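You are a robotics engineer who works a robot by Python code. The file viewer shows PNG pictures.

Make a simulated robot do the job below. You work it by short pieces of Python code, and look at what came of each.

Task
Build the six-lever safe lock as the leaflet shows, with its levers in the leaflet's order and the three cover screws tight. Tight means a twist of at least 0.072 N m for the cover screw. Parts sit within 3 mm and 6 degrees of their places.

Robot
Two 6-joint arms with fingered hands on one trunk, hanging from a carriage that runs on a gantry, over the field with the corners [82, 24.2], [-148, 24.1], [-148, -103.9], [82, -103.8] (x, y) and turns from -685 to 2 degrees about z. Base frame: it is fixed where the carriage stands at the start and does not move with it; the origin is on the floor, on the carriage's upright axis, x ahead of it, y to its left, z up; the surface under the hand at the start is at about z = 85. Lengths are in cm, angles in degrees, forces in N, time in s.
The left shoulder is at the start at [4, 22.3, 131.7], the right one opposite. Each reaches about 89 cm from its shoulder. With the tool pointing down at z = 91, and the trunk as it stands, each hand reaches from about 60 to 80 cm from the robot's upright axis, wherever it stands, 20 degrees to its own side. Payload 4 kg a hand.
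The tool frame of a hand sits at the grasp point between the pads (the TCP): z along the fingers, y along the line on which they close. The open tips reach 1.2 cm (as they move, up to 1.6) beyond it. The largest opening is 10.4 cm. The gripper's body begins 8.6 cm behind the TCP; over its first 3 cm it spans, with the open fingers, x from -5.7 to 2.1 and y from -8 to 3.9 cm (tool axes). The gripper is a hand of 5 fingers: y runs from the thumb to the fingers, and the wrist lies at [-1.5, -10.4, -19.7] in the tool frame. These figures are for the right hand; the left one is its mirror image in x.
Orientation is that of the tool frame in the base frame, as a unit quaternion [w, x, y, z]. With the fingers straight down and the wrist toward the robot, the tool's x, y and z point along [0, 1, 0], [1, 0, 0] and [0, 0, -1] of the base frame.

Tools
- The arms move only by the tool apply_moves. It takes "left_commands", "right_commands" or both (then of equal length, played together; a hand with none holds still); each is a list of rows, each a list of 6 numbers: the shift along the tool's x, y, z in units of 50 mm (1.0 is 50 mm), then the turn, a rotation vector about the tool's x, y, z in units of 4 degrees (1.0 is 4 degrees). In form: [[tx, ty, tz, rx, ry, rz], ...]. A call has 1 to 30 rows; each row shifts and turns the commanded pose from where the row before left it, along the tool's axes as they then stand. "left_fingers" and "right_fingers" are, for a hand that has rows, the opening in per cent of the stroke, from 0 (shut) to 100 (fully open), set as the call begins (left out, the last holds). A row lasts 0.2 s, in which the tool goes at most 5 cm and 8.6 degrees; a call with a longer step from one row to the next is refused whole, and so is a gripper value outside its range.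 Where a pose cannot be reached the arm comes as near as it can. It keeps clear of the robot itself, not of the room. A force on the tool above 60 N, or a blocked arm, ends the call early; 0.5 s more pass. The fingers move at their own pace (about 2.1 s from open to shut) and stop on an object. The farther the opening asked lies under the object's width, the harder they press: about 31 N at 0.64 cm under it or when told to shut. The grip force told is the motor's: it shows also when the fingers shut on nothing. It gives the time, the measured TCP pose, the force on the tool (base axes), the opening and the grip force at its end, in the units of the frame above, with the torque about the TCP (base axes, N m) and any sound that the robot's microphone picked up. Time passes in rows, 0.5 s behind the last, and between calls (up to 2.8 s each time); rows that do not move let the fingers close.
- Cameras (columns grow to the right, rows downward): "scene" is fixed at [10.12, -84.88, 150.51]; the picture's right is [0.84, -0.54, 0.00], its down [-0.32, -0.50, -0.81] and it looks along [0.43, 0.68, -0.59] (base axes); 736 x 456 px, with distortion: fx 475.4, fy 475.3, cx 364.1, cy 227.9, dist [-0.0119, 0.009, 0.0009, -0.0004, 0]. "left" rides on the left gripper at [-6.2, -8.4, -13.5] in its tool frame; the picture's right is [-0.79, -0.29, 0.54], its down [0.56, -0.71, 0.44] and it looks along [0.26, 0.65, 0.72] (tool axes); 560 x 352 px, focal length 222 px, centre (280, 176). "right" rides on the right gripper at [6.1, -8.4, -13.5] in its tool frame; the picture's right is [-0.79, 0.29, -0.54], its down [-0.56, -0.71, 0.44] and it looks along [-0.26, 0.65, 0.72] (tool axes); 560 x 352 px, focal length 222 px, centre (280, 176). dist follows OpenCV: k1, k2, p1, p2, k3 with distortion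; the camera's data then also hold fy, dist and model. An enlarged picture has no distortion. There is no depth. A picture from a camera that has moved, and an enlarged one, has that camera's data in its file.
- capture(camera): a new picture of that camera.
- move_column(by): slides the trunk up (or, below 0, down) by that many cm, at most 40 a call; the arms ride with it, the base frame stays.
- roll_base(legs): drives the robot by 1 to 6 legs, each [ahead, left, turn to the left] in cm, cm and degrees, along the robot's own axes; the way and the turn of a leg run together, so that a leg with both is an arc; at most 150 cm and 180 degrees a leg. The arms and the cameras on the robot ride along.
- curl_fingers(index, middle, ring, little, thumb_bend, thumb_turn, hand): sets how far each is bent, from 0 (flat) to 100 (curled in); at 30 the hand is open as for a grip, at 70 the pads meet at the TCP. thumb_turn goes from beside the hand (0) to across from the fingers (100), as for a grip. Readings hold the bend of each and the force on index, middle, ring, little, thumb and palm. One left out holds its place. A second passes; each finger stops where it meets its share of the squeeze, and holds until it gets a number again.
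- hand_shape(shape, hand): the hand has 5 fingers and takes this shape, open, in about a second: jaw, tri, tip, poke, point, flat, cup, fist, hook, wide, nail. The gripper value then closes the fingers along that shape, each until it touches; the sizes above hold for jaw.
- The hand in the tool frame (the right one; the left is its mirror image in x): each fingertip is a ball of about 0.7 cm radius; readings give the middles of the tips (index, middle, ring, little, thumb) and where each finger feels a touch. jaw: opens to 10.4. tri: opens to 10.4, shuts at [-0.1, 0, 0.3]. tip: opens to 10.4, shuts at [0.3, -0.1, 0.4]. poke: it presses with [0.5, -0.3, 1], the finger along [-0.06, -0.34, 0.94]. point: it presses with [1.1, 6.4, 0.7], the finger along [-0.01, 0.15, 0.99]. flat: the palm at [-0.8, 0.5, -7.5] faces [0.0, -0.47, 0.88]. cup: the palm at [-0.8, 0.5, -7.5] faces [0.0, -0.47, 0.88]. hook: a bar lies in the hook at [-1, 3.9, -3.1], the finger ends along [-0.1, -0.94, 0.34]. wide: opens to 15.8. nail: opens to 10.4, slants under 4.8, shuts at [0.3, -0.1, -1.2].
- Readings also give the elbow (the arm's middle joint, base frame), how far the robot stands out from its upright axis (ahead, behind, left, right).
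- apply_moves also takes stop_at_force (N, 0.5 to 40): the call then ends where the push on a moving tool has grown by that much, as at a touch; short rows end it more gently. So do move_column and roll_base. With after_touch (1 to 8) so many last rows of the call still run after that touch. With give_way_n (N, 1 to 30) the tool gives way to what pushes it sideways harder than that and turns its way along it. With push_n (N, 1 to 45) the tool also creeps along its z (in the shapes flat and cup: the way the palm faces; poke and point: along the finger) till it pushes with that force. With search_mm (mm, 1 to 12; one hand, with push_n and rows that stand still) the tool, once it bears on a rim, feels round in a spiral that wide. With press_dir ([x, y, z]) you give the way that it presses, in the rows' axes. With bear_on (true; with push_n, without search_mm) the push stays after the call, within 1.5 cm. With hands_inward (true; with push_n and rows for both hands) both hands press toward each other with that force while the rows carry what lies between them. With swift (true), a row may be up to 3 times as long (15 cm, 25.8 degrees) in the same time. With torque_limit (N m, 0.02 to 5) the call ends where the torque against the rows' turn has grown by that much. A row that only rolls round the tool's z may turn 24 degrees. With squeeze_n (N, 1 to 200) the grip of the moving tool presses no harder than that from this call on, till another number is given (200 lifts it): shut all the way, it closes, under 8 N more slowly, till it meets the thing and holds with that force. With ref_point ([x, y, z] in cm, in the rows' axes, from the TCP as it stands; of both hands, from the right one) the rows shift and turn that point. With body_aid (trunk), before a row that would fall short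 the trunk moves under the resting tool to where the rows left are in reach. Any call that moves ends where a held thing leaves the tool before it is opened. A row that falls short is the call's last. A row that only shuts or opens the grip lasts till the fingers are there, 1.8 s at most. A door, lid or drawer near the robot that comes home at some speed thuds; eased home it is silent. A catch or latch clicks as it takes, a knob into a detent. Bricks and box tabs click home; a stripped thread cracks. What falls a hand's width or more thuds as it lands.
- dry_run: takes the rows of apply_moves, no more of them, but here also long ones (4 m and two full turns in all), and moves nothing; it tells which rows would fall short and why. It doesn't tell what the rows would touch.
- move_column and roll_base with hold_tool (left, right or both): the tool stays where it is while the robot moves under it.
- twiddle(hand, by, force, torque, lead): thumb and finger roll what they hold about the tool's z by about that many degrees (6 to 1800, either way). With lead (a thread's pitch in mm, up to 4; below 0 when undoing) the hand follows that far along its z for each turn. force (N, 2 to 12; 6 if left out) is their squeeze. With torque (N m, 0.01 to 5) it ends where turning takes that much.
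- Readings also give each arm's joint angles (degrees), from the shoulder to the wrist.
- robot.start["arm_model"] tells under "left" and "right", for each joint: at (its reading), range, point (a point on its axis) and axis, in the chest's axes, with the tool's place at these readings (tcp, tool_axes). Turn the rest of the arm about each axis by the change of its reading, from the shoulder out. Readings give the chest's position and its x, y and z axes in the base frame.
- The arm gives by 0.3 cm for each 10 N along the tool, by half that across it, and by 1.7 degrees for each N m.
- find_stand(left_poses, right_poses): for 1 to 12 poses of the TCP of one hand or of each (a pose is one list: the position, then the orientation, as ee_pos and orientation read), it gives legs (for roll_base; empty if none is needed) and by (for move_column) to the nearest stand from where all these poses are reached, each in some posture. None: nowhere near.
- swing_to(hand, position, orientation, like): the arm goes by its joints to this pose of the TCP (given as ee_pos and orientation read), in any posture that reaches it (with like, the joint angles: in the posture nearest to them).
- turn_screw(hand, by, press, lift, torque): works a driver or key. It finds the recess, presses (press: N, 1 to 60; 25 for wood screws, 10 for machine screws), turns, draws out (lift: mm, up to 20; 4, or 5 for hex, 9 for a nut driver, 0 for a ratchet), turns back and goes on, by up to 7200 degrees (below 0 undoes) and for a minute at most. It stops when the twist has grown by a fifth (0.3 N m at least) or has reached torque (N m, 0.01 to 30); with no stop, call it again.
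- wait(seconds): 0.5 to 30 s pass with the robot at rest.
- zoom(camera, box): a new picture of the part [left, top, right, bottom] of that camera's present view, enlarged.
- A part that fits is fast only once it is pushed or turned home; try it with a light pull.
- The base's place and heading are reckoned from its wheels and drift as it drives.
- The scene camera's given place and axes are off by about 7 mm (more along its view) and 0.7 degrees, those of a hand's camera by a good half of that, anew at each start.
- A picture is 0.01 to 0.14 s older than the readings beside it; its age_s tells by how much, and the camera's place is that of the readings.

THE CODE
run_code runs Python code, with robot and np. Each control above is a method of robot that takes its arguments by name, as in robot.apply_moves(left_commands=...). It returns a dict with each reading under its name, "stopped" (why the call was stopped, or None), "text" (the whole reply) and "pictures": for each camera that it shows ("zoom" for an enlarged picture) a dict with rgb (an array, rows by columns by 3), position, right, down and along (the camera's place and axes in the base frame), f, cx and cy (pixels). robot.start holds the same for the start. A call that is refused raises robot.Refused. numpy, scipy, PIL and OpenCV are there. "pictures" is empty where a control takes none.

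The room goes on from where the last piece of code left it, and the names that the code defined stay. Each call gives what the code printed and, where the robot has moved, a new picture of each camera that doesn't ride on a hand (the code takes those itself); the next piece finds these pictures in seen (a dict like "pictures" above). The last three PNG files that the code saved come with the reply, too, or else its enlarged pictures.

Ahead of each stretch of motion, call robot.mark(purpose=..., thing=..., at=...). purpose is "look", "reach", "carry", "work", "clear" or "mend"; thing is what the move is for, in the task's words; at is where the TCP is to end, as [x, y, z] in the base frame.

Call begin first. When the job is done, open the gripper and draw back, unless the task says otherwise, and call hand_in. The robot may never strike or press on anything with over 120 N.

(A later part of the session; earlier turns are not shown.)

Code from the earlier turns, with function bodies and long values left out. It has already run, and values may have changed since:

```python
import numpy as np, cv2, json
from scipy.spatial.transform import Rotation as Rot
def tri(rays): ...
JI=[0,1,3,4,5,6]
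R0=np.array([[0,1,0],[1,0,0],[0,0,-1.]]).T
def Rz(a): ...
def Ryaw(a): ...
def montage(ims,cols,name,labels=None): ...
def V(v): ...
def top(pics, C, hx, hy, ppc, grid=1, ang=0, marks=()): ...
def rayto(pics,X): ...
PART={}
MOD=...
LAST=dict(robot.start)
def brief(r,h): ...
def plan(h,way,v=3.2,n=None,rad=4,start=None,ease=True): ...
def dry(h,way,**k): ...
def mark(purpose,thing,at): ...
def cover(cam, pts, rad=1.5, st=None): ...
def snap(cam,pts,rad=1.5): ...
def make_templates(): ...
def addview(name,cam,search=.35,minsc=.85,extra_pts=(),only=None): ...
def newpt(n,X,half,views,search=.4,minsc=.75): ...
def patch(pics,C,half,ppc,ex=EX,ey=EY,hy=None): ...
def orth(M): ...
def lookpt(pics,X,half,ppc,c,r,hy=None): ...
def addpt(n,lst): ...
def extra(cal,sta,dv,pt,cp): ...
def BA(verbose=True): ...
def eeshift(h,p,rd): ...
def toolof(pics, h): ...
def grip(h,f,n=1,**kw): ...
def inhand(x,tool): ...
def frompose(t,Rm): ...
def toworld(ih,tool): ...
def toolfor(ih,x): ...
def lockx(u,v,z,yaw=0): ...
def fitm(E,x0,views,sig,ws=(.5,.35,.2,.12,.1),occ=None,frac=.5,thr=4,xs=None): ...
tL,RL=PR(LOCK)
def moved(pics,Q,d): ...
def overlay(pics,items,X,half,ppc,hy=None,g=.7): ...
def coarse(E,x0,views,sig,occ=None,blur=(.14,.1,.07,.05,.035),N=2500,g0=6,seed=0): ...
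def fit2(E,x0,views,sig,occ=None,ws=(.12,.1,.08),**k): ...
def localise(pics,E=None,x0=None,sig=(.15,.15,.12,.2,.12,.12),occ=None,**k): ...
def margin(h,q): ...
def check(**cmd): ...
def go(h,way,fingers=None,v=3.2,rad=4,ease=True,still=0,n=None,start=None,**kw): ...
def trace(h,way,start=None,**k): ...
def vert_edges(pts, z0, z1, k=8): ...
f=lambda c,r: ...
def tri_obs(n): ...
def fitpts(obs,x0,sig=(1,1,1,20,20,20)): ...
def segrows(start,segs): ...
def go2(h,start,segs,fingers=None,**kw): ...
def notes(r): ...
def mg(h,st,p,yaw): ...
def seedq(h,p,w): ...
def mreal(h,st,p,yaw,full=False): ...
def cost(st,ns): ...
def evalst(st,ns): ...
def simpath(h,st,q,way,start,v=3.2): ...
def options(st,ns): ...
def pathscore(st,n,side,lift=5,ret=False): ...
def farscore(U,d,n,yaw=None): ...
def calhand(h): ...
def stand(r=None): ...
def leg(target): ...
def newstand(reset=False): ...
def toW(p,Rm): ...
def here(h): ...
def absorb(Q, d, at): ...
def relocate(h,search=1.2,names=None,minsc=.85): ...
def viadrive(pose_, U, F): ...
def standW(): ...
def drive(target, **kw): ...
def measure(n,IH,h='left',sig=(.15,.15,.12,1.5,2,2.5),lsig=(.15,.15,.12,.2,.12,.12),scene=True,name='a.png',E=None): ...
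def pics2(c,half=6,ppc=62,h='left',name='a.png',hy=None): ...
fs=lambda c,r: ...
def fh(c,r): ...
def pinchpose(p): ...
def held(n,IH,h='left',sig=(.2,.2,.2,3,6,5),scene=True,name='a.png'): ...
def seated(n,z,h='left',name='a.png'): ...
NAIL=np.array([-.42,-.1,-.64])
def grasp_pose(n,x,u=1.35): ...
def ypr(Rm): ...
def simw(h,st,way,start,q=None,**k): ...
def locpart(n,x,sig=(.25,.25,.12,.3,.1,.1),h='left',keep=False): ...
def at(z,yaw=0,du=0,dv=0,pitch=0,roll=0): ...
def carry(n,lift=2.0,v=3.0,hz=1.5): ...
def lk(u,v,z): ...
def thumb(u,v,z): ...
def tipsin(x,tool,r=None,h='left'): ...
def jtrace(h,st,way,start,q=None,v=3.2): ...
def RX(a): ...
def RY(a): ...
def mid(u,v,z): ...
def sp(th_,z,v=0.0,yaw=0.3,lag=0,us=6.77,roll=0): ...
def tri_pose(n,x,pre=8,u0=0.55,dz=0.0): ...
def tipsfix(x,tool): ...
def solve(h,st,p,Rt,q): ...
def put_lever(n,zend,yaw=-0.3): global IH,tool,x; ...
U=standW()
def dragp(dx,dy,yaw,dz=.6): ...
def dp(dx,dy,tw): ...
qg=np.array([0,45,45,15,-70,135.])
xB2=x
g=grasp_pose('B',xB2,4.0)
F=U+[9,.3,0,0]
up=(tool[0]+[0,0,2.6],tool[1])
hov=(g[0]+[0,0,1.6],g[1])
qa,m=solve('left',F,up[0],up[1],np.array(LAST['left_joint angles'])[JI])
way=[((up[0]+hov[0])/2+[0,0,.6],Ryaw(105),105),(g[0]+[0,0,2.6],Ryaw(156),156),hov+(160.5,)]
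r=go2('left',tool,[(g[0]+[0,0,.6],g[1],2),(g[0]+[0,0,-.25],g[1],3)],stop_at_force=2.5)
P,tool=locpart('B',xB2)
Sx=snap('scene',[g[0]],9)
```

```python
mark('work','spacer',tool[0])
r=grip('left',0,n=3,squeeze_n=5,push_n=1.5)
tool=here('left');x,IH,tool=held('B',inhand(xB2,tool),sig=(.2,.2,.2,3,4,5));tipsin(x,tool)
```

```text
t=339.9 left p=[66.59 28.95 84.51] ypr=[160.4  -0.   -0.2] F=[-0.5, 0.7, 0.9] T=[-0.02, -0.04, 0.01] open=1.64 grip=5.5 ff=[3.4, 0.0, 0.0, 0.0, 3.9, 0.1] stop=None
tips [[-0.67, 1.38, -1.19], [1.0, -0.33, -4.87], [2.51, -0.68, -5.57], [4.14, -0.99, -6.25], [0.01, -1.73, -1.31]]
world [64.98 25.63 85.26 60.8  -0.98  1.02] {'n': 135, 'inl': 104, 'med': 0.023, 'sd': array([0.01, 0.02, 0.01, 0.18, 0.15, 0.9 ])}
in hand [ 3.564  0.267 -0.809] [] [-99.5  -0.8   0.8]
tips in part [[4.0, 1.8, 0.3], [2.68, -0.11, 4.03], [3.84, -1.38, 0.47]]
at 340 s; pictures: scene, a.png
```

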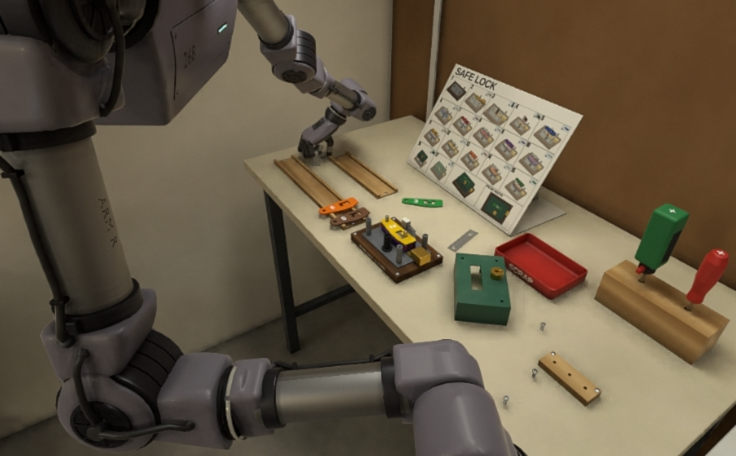

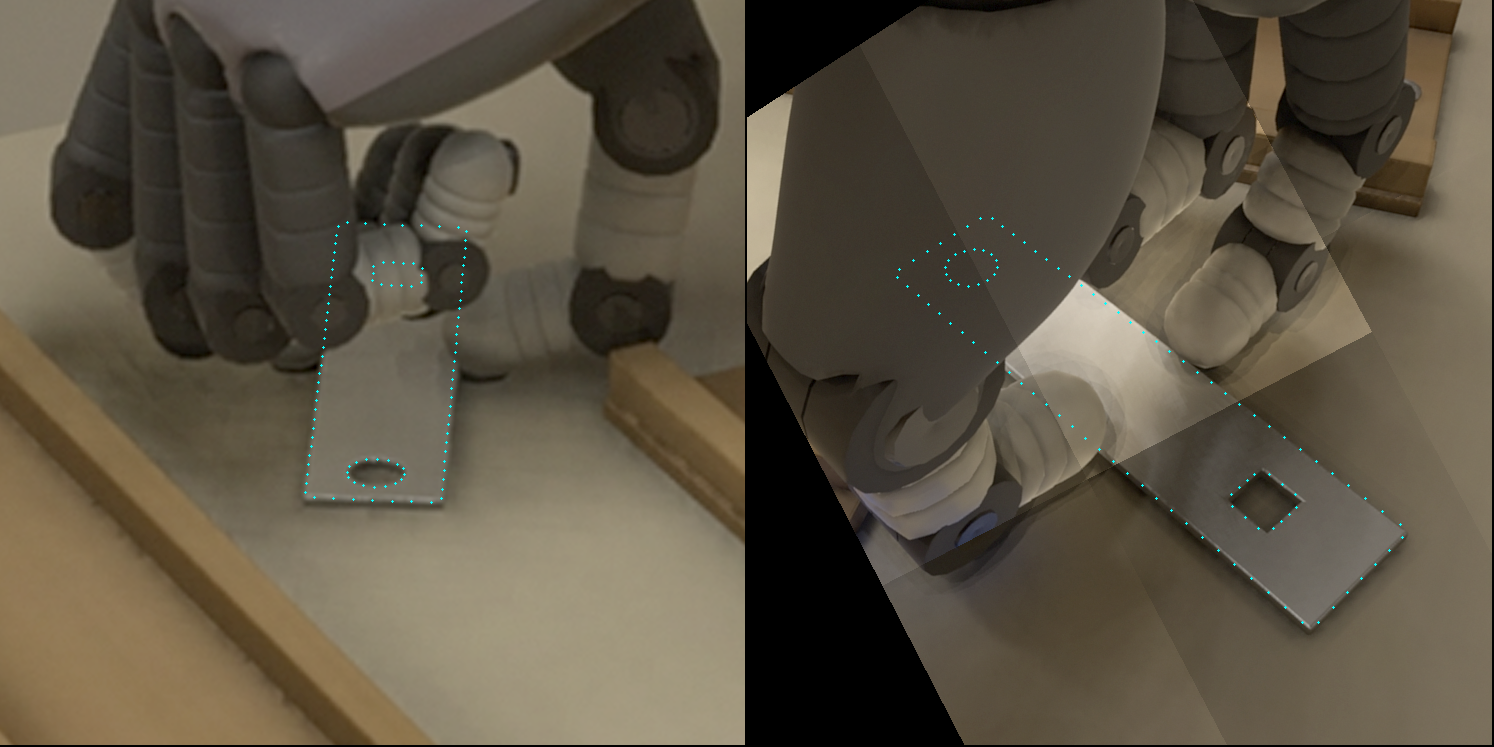

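```python
tool=here('left');l1=(tool[0]+[0,0,1.2],tool[1]);l2=(tool[0]+[0,-.2,3.2],Rz(-6)@tool[1])
print(solve('left',standW(),l2[0],l2[1],qg))
mark('carry','spacer',l2[0])
r=go2('left',tool,[l1+(3,),l2+(3,)])
x,IH,tool=held('B',IH,sig=(.2,.2,.2,3,6,5));tipsin(x,tool)
```

```text
(array([-12.874,  50.725,  55.037,  49.866, -92.449, 161.316]), np.float64(10.68424978330566))
t=342.1 left p=[66.55 28.81 87.62] ypr=[154.4   0.1  -0.2] F=[-0.1, -0.3, -0.4] T=[-0.01, -0.01, -0.02] open=1.42 grip=4.7 ff=[5.2, 0.0, 0.0, 0.1, 5.1, 0.1] stop=None
world [64.64 25.62 88.41 54.44  0.66  0.01] {'n': 149, 'inl': 129, 'med': 0.02, 'sd': array([0.01, 0.02, 0.01, 0.18, 0.12, 0.71])}
in hand [ 3.623  0.324 -0.82 ] [] [-100.1    1.    -0. ]
tips in part [[4.1, 1.65, 0.39], [2.63, -0.19, 5.0], [3.95, -1.56, 0.57]]
at 342 s; pictures: scene, a.png
```

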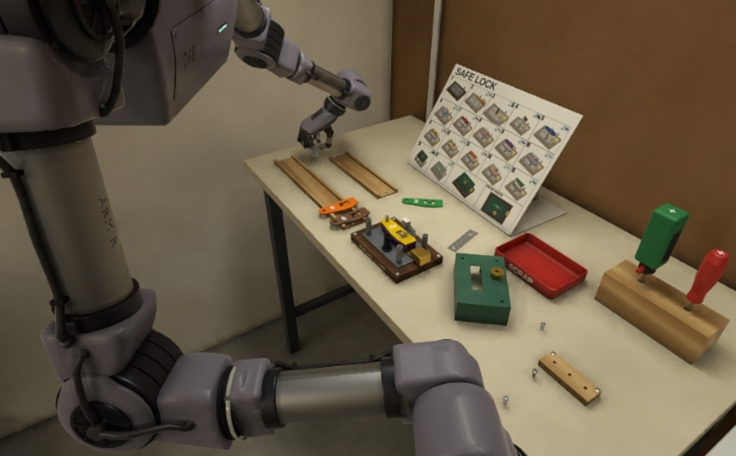

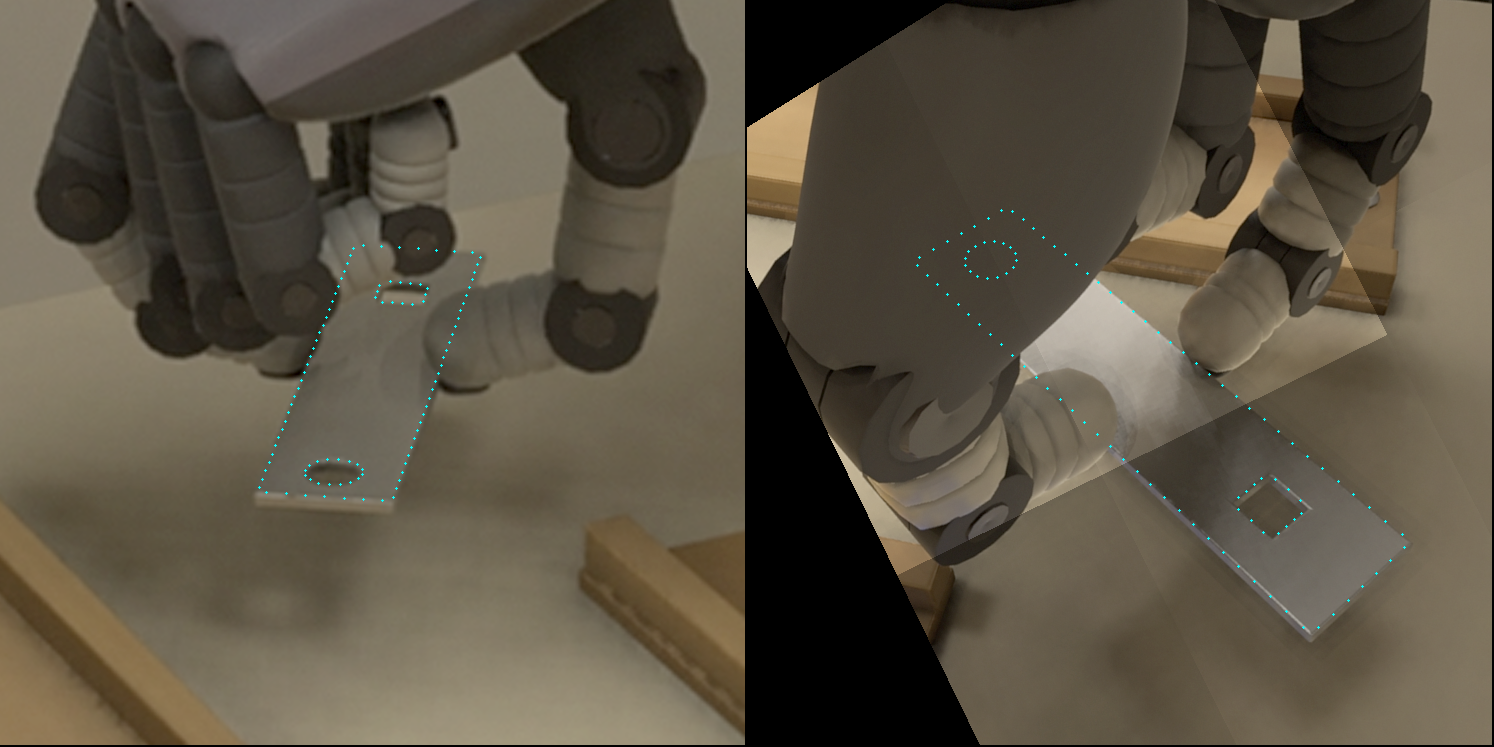

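```python
hov=at(5.75);mark('carry','spacer',hov[0])
r=drive(U[:3]);brief(r,'left')
x,IH,tool=held('B',IH,sig=(.2,.2,.2,3,6,5));tipsin(x,tool)
hov=at(5.75);zt=hov[0][2]+1.2
way=[(np.array([58.8,22,90.]),Ryaw(132),132),(np.array([61,-4,zt]),Ryaw(45),45),(hov[0]+[0,1.2,1.0],hov[1],ypr(hov[1])[0]),hov+(ypr(hov[1])[0],)]
print(hov[0],simw('left',standW(),way,tool),len(plan('left',way,3.0,start=tool)[0]))
```

```text
drive [ 10.371 -23.556 -34.91  145.73 ] None []
t=343.7 left p=[57.83 28.62 87.56] ypr=[154.5   0.1  -0.2] F=[-0.6, 0.6, -0.6] T=[0.02, 0.01, 0.0] open=1.42 grip=5.0 ff=[5.2, 0.1, 0.1, 0.0, 5.1, 0.0] stop=None
world [55.99 25.44 88.43 53.18  0.71 -1.05] {'n': 142, 'inl': 97, 'med': 0.031, 'sd': array([0.02, 0.02, 0.01, 0.19, 0.12, 0.74])}
in hand [ 3.59   0.483 -0.862] [] [-101.5    1.1   -1. ]
tips in part [[4.06, 1.58, 0.38], [2.63, -0.38, 4.95], [3.98, -1.64, 0.5]]
[ 61.722 -18.728  92.374] (array([-12.,  -2., 103., -30., -65.,  52.]), np.float64(8.4), 65, 11) 22
at 344 s; pictures: scene, a.png
```

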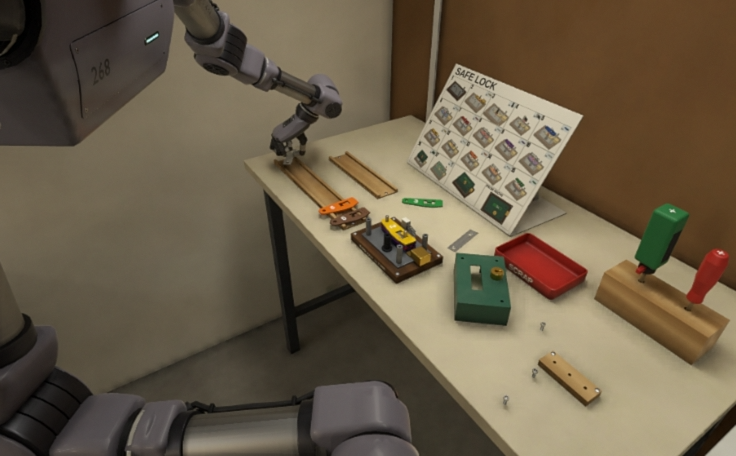

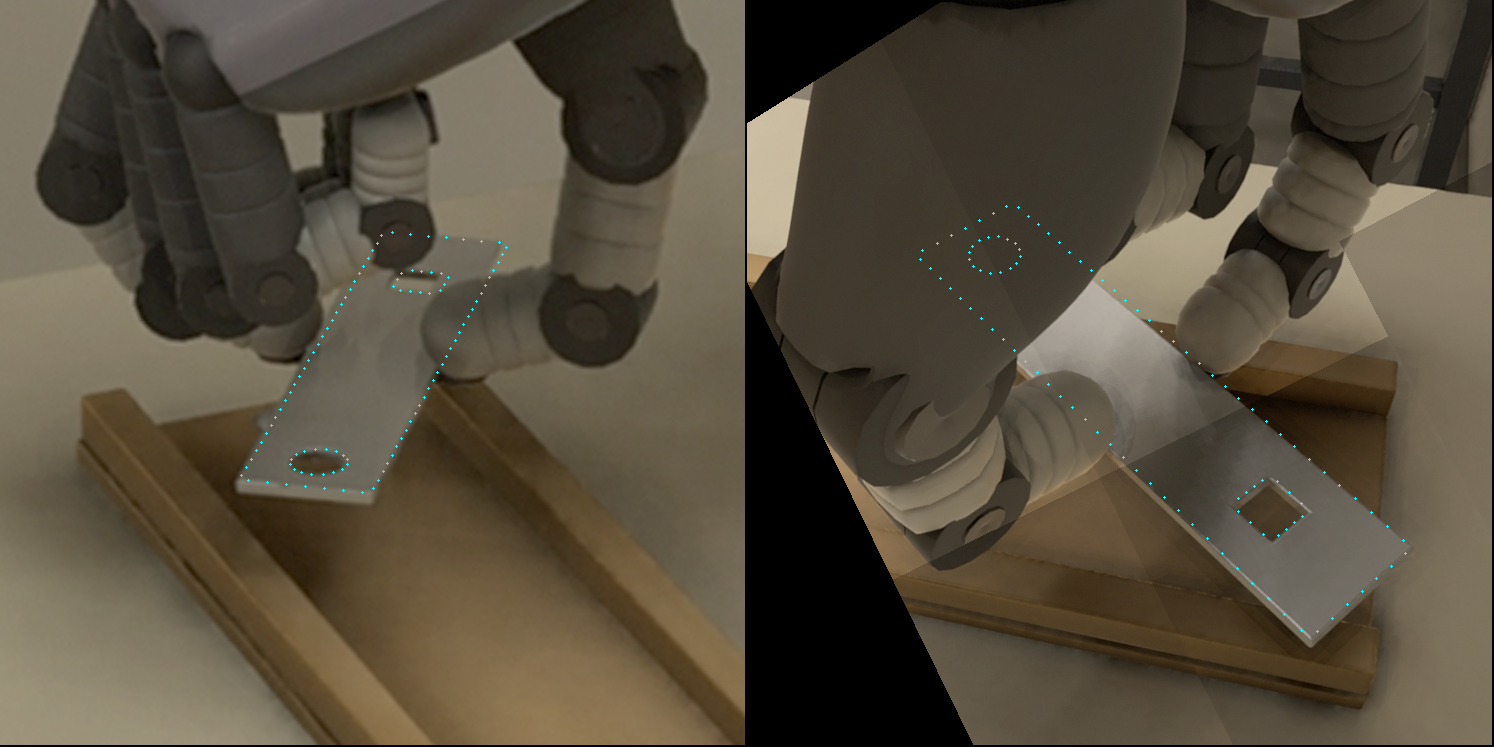

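```python
r=go('left',way,start=tool,v=3.0,rad=5)
x,tool,P,Sx=measure('B',IH,sig=(.2,.2,.2,2,3,4),lsig=(.3,.3,.12,.3,.12,.12));IH=inhand(x,tool);print(IH[0],Rot.from_matrix(R0@IH[1]).as_euler('ZYX',degrees=True).round(1))
```

```text
t=348.7 left p=[ 61.49 -18.6   92.47] ypr=[11.1 -0.4 -1.3] F=[-0.3, 1.0, 0.0] T=[0.01, 0.02, 0.0] open=1.41 grip=5.4 ff=[5.0, 0.1, 0.0, 0.0, 5.0, 0.0] stop=None

localise [-0.059 -0.183 -0.084 -0.141  0.03   0.023] {'n': 234, 'inl': 207, 'med': 0.01, 'sd': array([0.01, 0.01, 0.02, 0.07, 0.09, 0.09])}
hole [-0.09 -0.32  5.58] stump hole [ 6.68 -0.18  5.63] ypr [ 1.2 -0.4  3.1] {'n': 141, 'inl': 135, 'med': 0.007, 'sd': array([0.03, 0.02, 0.04, 0.27, 0.31, 0.58])}
[ 3.589  0.383 -0.63 ] [-100.2    0.9    2.4]
at 349 s; pictures: scene, a.png
```

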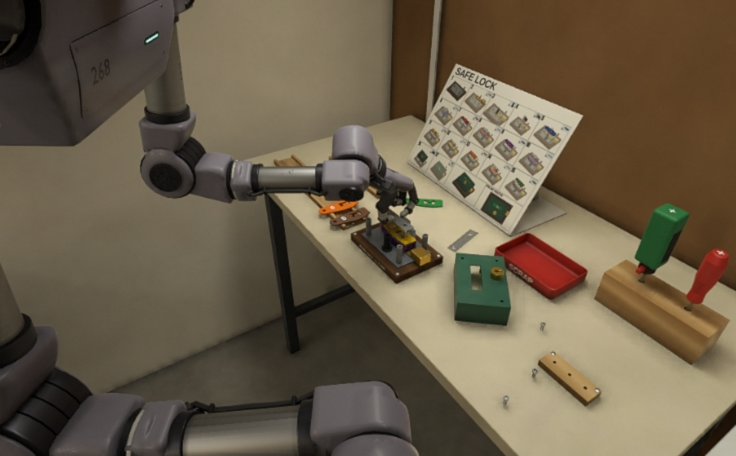

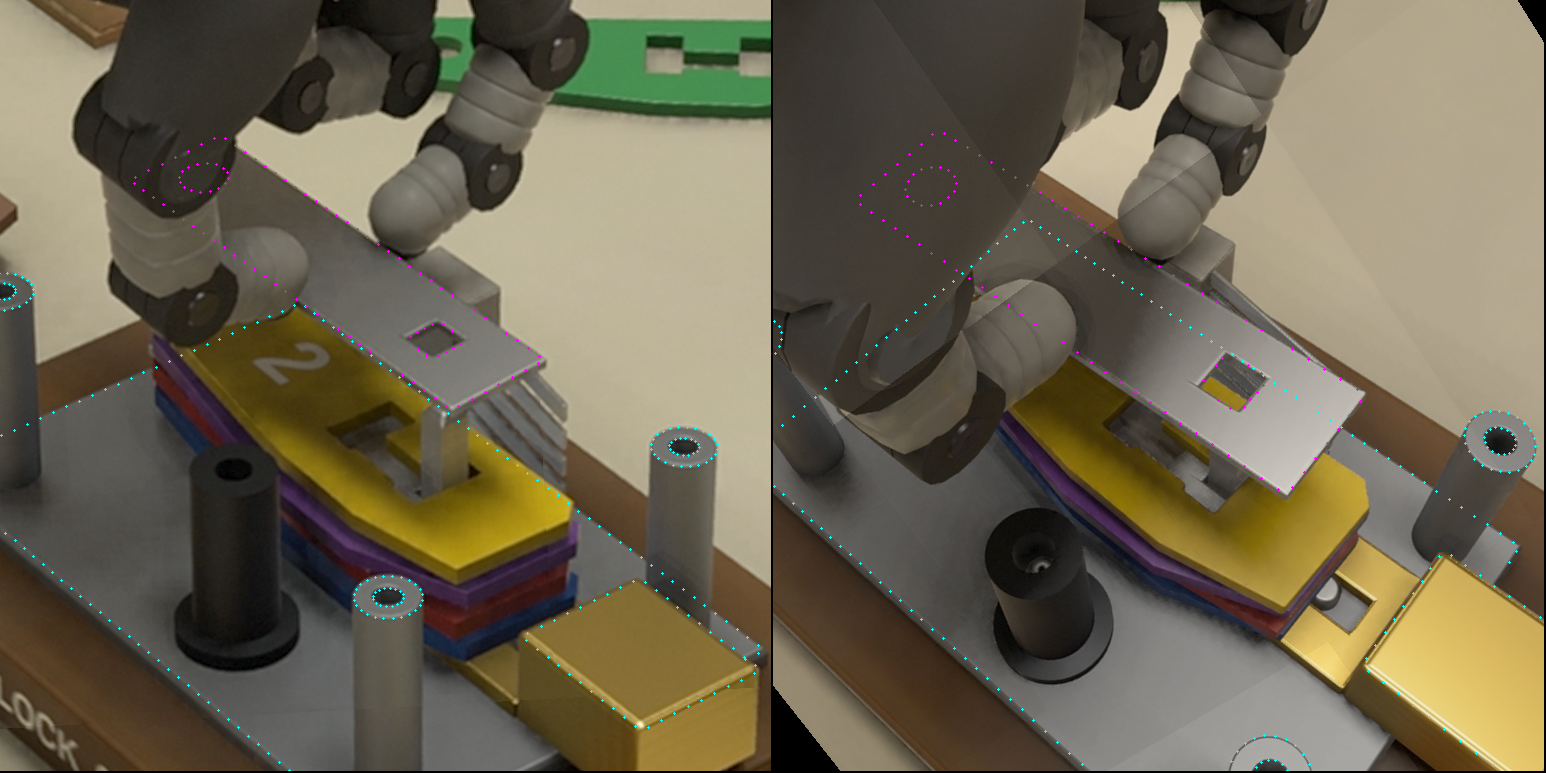

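```python
r=go2('left',tool,[at(5.0,yaw=.3,roll=2.5)+(2,),at(4.55,yaw=.3,roll=2.5)+(2,)],stop_at_force=2.5)
x,tool,P,Sx=measure('B',IH);IH=inhand(x,tool);print(IH[0],Rot.from_matrix(R0@IH[1]).as_euler('ZYX',degrees=True).round(1))
```

```text
t=349.8 left p=[ 61.76 -18.69  91.43] ypr=[10.3 -0.1 -0.8] F=[-0.8, 0.1, -0.7] T=[-0.01, 0.0, -0.01] open=1.33 grip=5.2 ff=[4.2, 0.1, 0.0, 0.0, 4.0, 0.0] stop=None
localise [-0.068  0.099 -0.166  0.067  0.045  0.037] {'n': 232, 'inl': 207, 'med': 0.012, 'sd': array([0.01, 0.01, 0.02, 0.07, 0.09, 0.09])}
hole [0.03 0.06 4.51] stump hole [6.8  0.16 4.51] ypr [ 0.9  0.  -0.8] {'n': 138, 'inl': 125, 'med': 0.007, 'sd': array([0.03, 0.02, 0.03, 0.24, 0.26, 0.49])}
[ 3.592  0.44  -0.582] [-99.8   1.   -1. ]
at 350 s; pictures: scene, a.png
```

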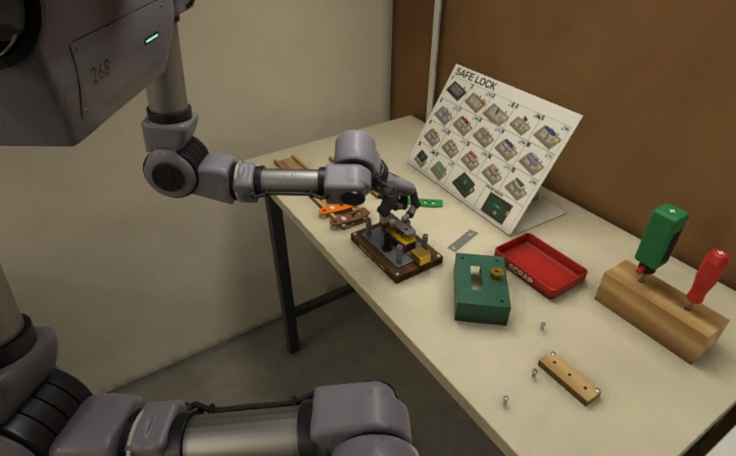

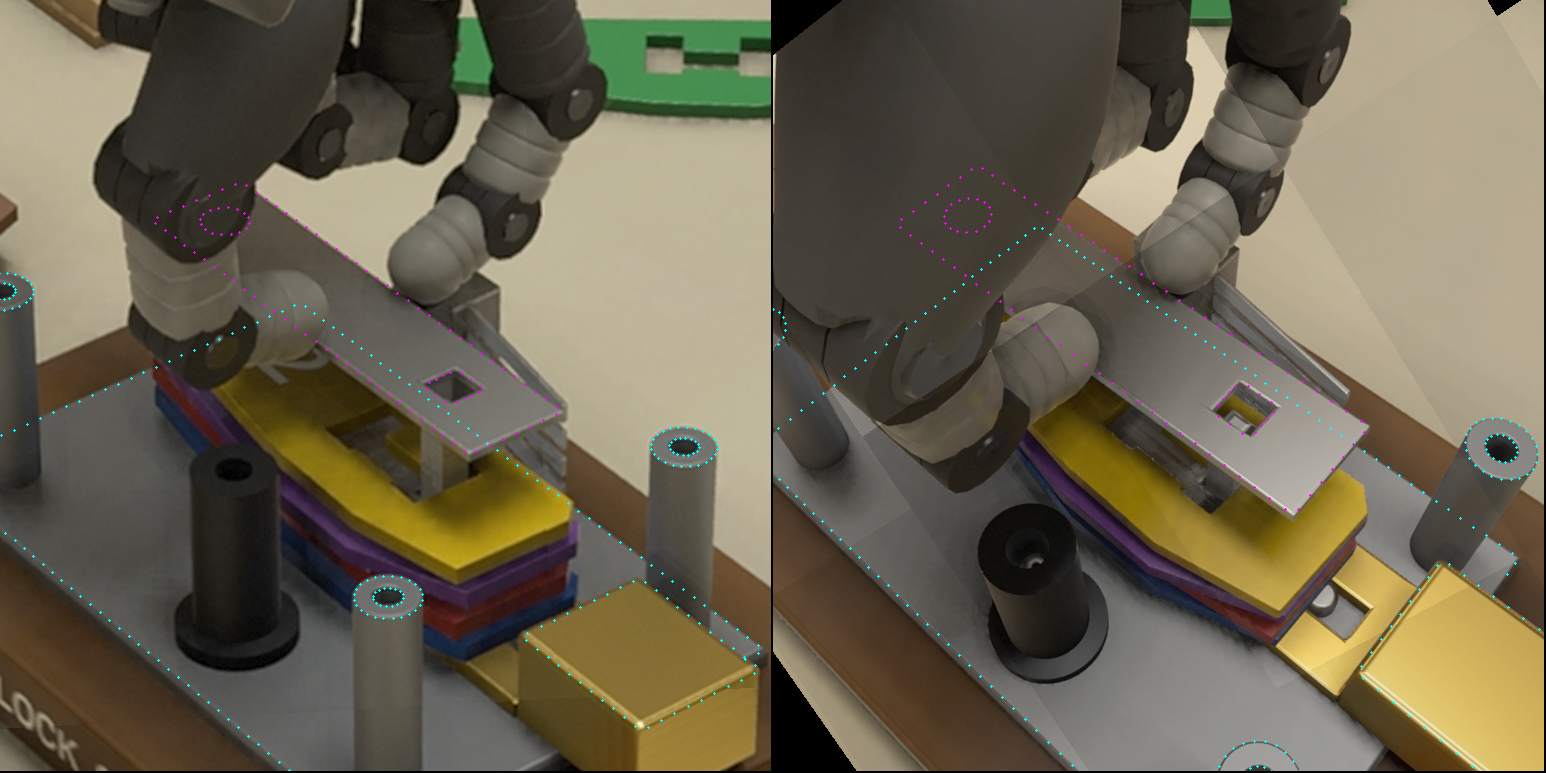

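```python
kw=dict(yaw=.3,roll=2.0,du=.02)
r=go2('left',tool,[at(4.42,pitch=-1,**kw)+(2,),at(3.75,pitch=-2,**kw)+(3,)],stop_at_force=2.0)
x,tool,P,Sx=measure('B',IH,sig=(.15,.15,.25,1.5,4,4));IH=inhand(x,tool);print(IH[0],Rot.from_matrix(R0@IH[1]).as_euler('ZYX',degrees=True).round(1))
```

```text
t=351.3 left p=[ 61.81 -18.78  90.68] ypr=[10.  -2.6 -3.5] F=[0.0, -0.1, 0.4] T=[-0.01, 0.03, -0.01] open=1.33 grip=4.6 ff=[4.2, 0.0, 0.0, 0.1, 4.3, 0.0] stop=None
localise [-0.065  0.109 -0.066 -0.021  0.056  0.029] {'n': 230, 'inl': 194, 'med': 0.01, 'sd': array([0.01, 0.01, 0.02, 0.07, 0.09, 0.09])}
hole [-0.01 -0.02  3.85] stump hole [6.75 0.06 3.99] ypr [ 0.7 -1.1  1.7] {'n': 145, 'inl': 134, 'med': 0.006, 'sd': array([0.03, 0.02, 0.03, 0.23, 0.21, 0.51])}
[ 3.595  0.402 -0.675] [-99.5   1.8  -1.6]
at 351 s; pictures: scene, a.png
```

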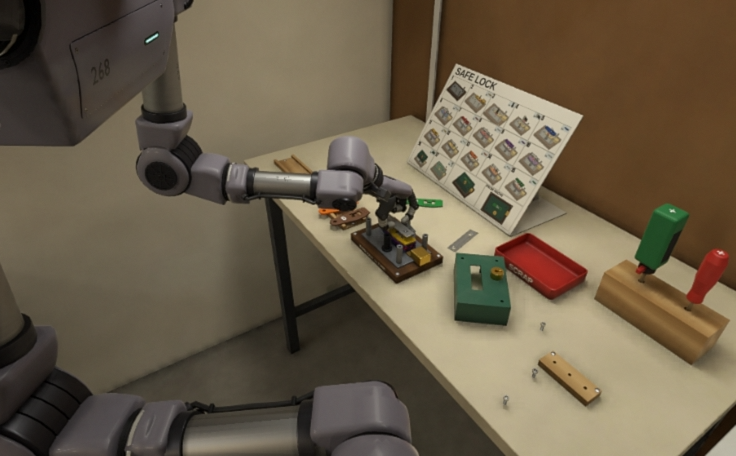

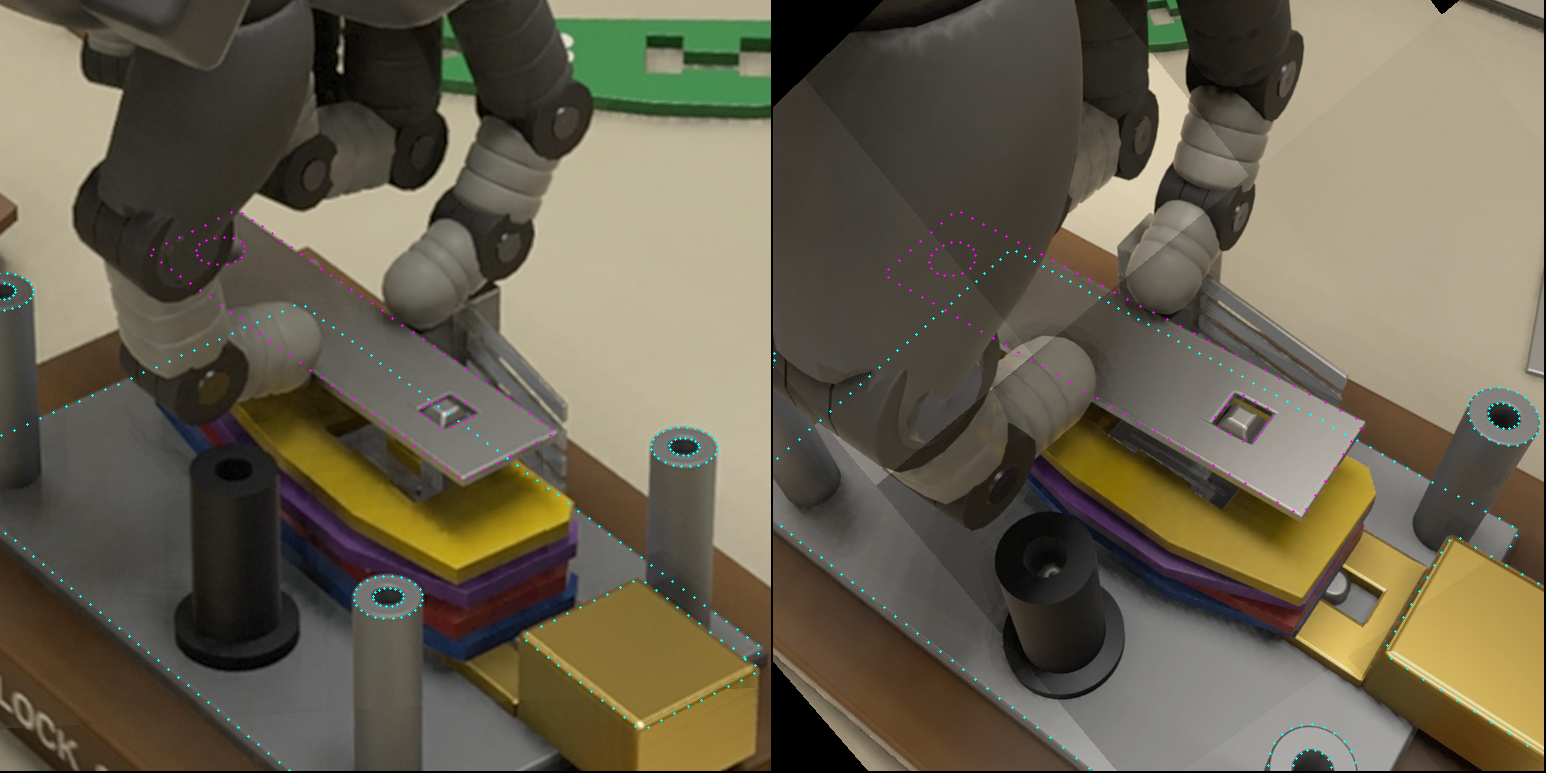

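```python
mark('clear','spacer',tool[0])
r=grip('left',21)
x,tool=seated('B',2.9)
```

```text
t=352.8 left p=[ 61.81 -18.77  90.68] ypr=[ 9.8 -2.6 -3.5] F=[0.5, 0.8, -0.1] T=[-0.02, 0.01, 0.01] open=2.23 grip=0.0 ff=[0.0, 0.0, 0.0, 0.1, 0.1, 0.0] stop=None
tips [[-0.82, 1.88, -1.16], [0.99, -0.39, -4.79], [2.63, -0.77, -5.62], [4.24, -0.85, -6.29], [-0.01, -1.91, -1.26]]
localise [-0.067  0.109 -0.066 -0.008  0.053  0.039] {'n': 251, 'inl': 212, 'med': 0.009, 'sd': array([0.01, 0.01, 0.02, 0.07, 0.09, 0.08])}
want z 2.9 hole [ 0.04 -0.02  2.83] stump hole [ 6.81 -0.03  2.81] ypr [-0.1  0.1  1.2] {'n': 147, 'inl': 131, 'med': 0.008, 'sd': array([0.02, 0.02, 0.03, 0.2 , 0.21, 0.52])}
at 353 s; pictures: scene, a.png
```

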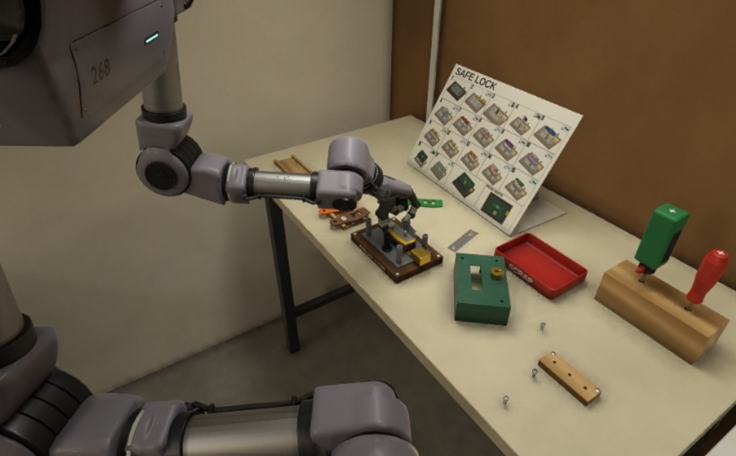

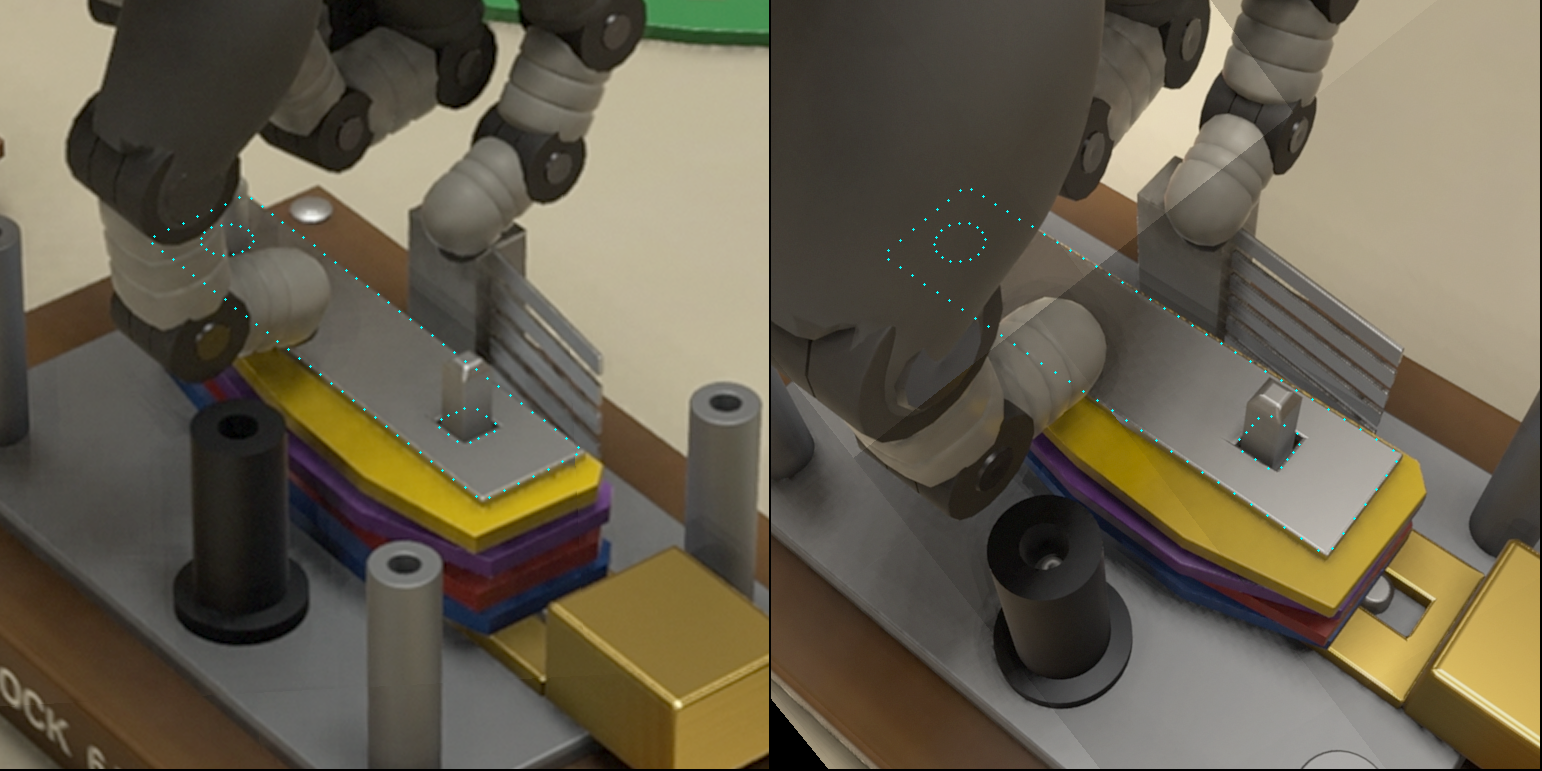

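```python
ctr=tL+RL@[5,0,3.6];P=snap('left',[tL+RL@[u,v,zz] for u in(0,4,8,12) for v in(-4,2) for zz in(0,4)],2.5);Sx=snap('scene',[ctr],9)
tool=toolof(P,'left');C=tL+RL@[4.5,0,2.3]
def tri2(a,b):
    X,e=tri([rayto(Sx,lookpt(Sx,C,6.5,59,*a)),rayto(P,lookpt(P,C,6.5,59,*b))]);return ((X-tool[0])@tool[1]).round(2),np.round(e,2)
print('thumb IP cap',tri2((216,352),(993-771,470)))
print('index DIP cap',tri2((563,172),(1296-771,128)))
print(LAST['left_fingertips'])
Sx=snap('scene',[np.array([57,-2,86.6])],9)
montage([top(Sx,np.array([58,-2,86.62]),8,8,45,grid=1),top(V('L1'),np.array([58,-2,86.62]),8,8,45,grid=1)],2,'a.png')
```

```text
thumb IP cap (array([-0.51, -3.91, -1.51]), array([0.06, 0.06]))
index DIP cap (array([-1.62,  3.64, -1.42]), array([0.06, 0.06]))
[[-0.82, 1.88, -1.16], [0.99, -0.39, -4.79], [2.63, -0.77, -5.62], [4.24, -0.85, -6.29], [-0.01, -1.91, -1.26]]
at 353 s; pictures: a.png
```

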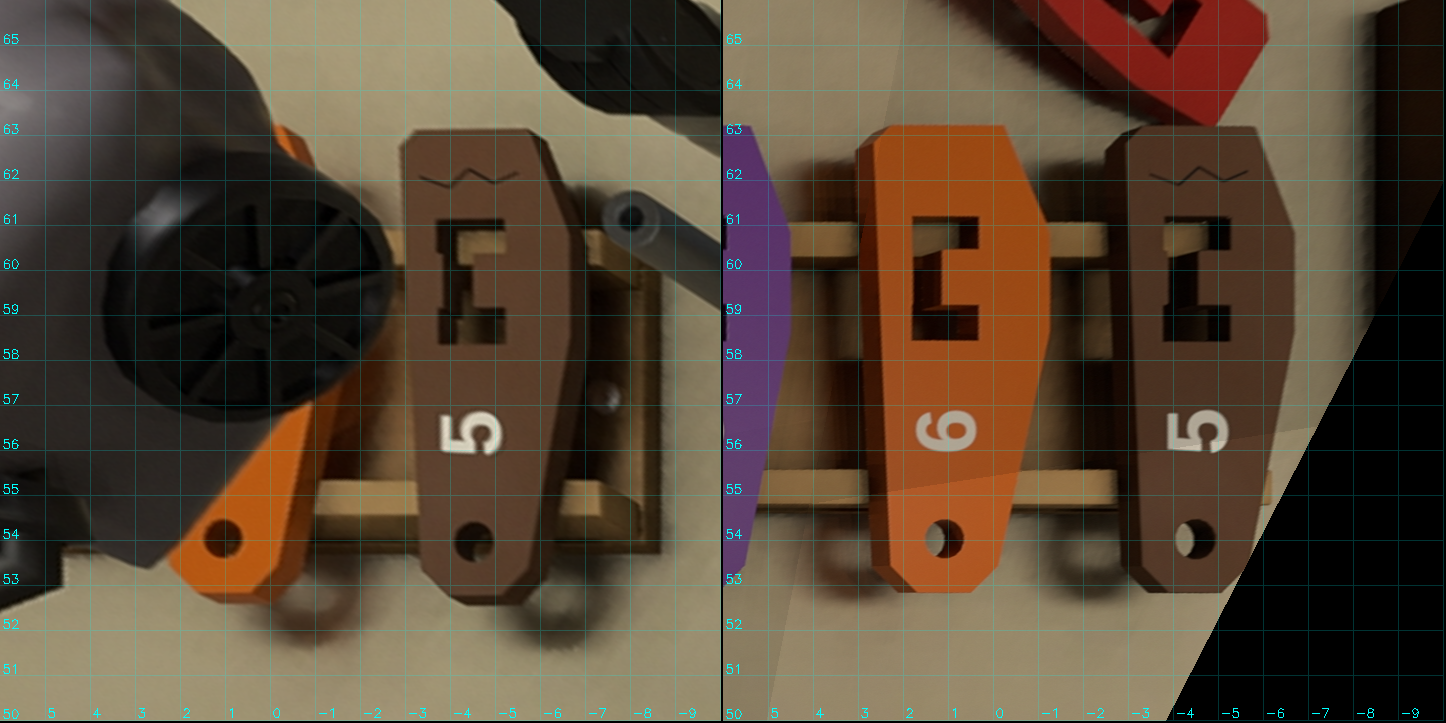

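```python
xO=PART['orange'];g=grasp_pose('orange',xO,1.3);print(g[0],ypr(g[1]),g[2])
cN=g[0]+g[1]@NAIL
Rg=RX(-2.0)@g[1];g=(cN-Rg@NAIL,Rg)
print('thumb side z rise',(Rg@[0,-4,0])[2])
yg=ypr(Rg)[0];tool=here('left')
way=[(tool[0]+[0,.4,2.6],Ryaw(12),12),(np.array([58.5,-7,93.]),Ryaw(55),55),(g[0]+[0,-.3,3.4],Rg,yg),(g[0]+[0,0,1.6],Rg,yg)]
print(simw('left',standW(),way+[g+(yg,)],tool))
mark('reach','orange lever',g[0])
r=go('left',way,start=tool,fingers=35,v=3.2,rad=3)
P,tool=locpart('orange',xO);print(tool[0]-g[0],ypr(tool[1]));tipsin(xO,tool)
Sx=snap('scene',[g[0]],9)
montage([overlay(v,[(MOD['orange'],xO)],g[0]+[2,0,1],8,45) for v in (Sx,P)],2,'a.png')
```

```text
[54.93   0.976 85.594] [93.191 -0.016 -0.017] 2.8267858405607202
thumb side z rise 0.1382557978708388
(array([-17.,  15.,  93., -12., -99., 130.]), np.float64(8.6), 69, 11)
t=356.3 left p=[54.94  1.03 87.31] ypr=[92.8  1.5  0.3] F=[-1.0, 0.3, 0.7] T=[0.01, -0.02, -0.01] open=3.56 grip=0.2 ff=[0.0, 0.1, 0.1, 0.0, 0.0, 0.0] stop=None

localise [-0.077 -0.108  0.077  0.236 -0.038  0.025] {'n': 100, 'inl': 94, 'med': 0.022, 'sd': array([0.02, 0.02, 0.04, 0.17, 0.1 , 0.1 ])}
[0.121 0.149 1.634] [92.805  1.537  0.135]
tips in part [[1.62, 2.61, 1.75], [0.03, -0.28, 5.4], [1.12, -2.55, 1.97]]
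at 356 s; pictures: scene, a.png
```

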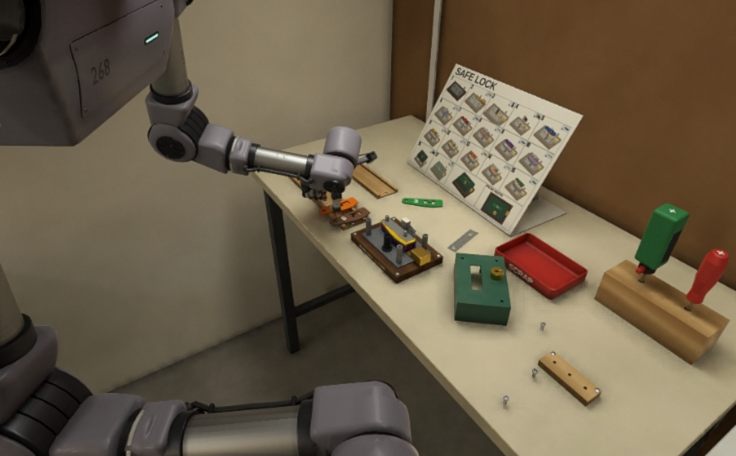

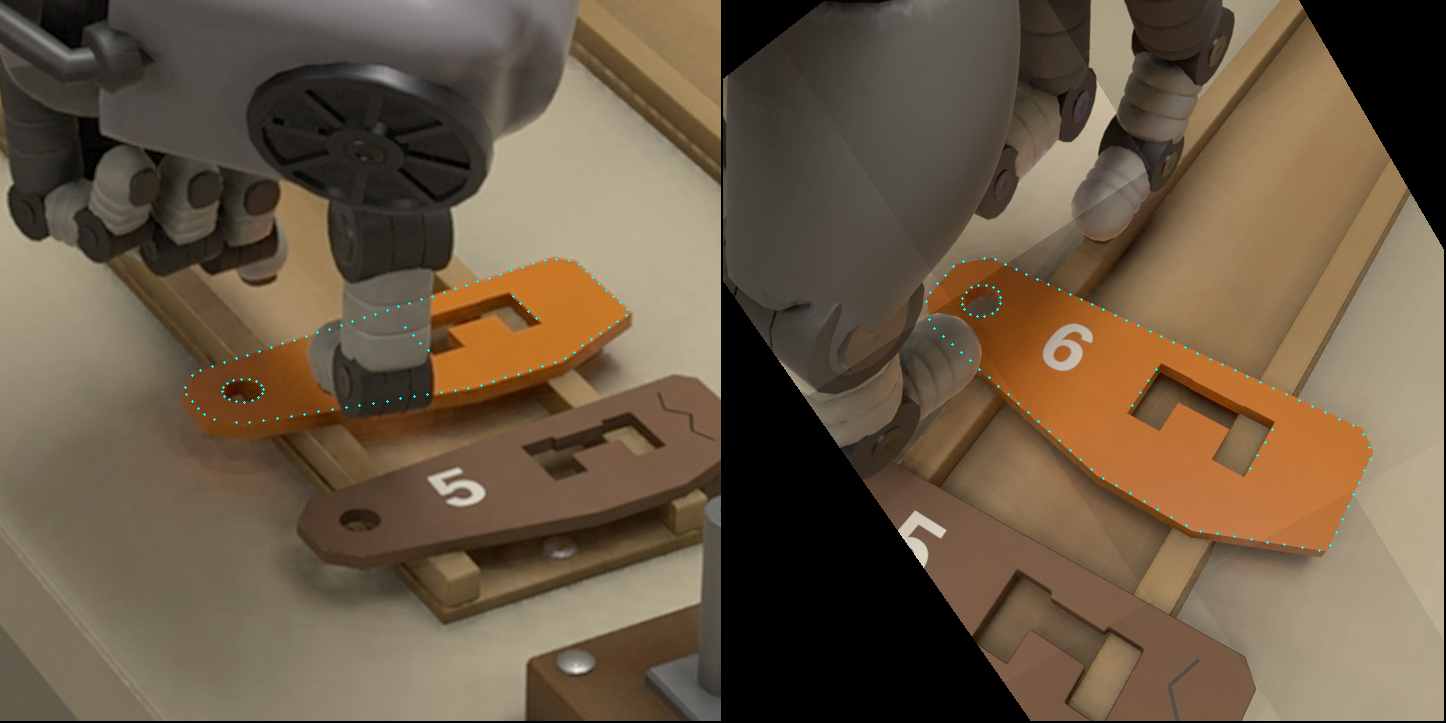

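```python
gp=g[0]+[-.03,.1,0]
r=go2('left',tool,[(gp+[0,0,.6],g[1],2),(gp+[0,0,-.15],g[1],3)],stop_at_force=2.0)
P,tool=locpart('orange',xO);print(tool[0]-g[0],ypr(tool[1]));tipsin(xO,tool);print([l for l in LAST['text'].split('\n') if 'touch' in l])
Sx=snap('scene',[g[0]],9)
montage([overlay(v,[(MOD['orange'],xO)],g[0]+[2,0,1],6,60) for v in (Sx,P)],2,'a.png')
```

```text
t=357.9 left p=[54.84  1.12 85.79] ypr=[93.3  2.3  0.2] F=[-0.2, -1.4, 1.2] T=[0.0, 0.02, 0.01] open=3.59 grip=0.1 ff=[1.1, 0.0, 0.1, 0.1, 0.1, 0.0] stop=stopped in row 5 (left hand): the force on the tool changed by as much as was asked; the commanded pose now lies on the row's line, as far along as the tool got
stopped in row 5 (left hand): the force on the tool changed by as much as was asked; the commanded pose now lies on the row's line, as far along as the tool got
localise [-0.122 -0.042  0.078  0.139 -0.028  0.025] {'n': 99, 'inl': 86, 'med': 0.018, 'sd': array([0.02, 0.03, 0.04, 0.16, 0.1 , 0.1 ])}
[0.023 0.192 0.087] [93.31   2.183  0.153]
tips in part [[1.55, 2.57, 0.13], [-0.06, -0.19, 3.86], [1.04, -2.49, 0.45]]
['left_touch: [[-0.83, 2.17, -0.45], -, -, -, -]']
at 358 s; pictures: scene, a.png
```

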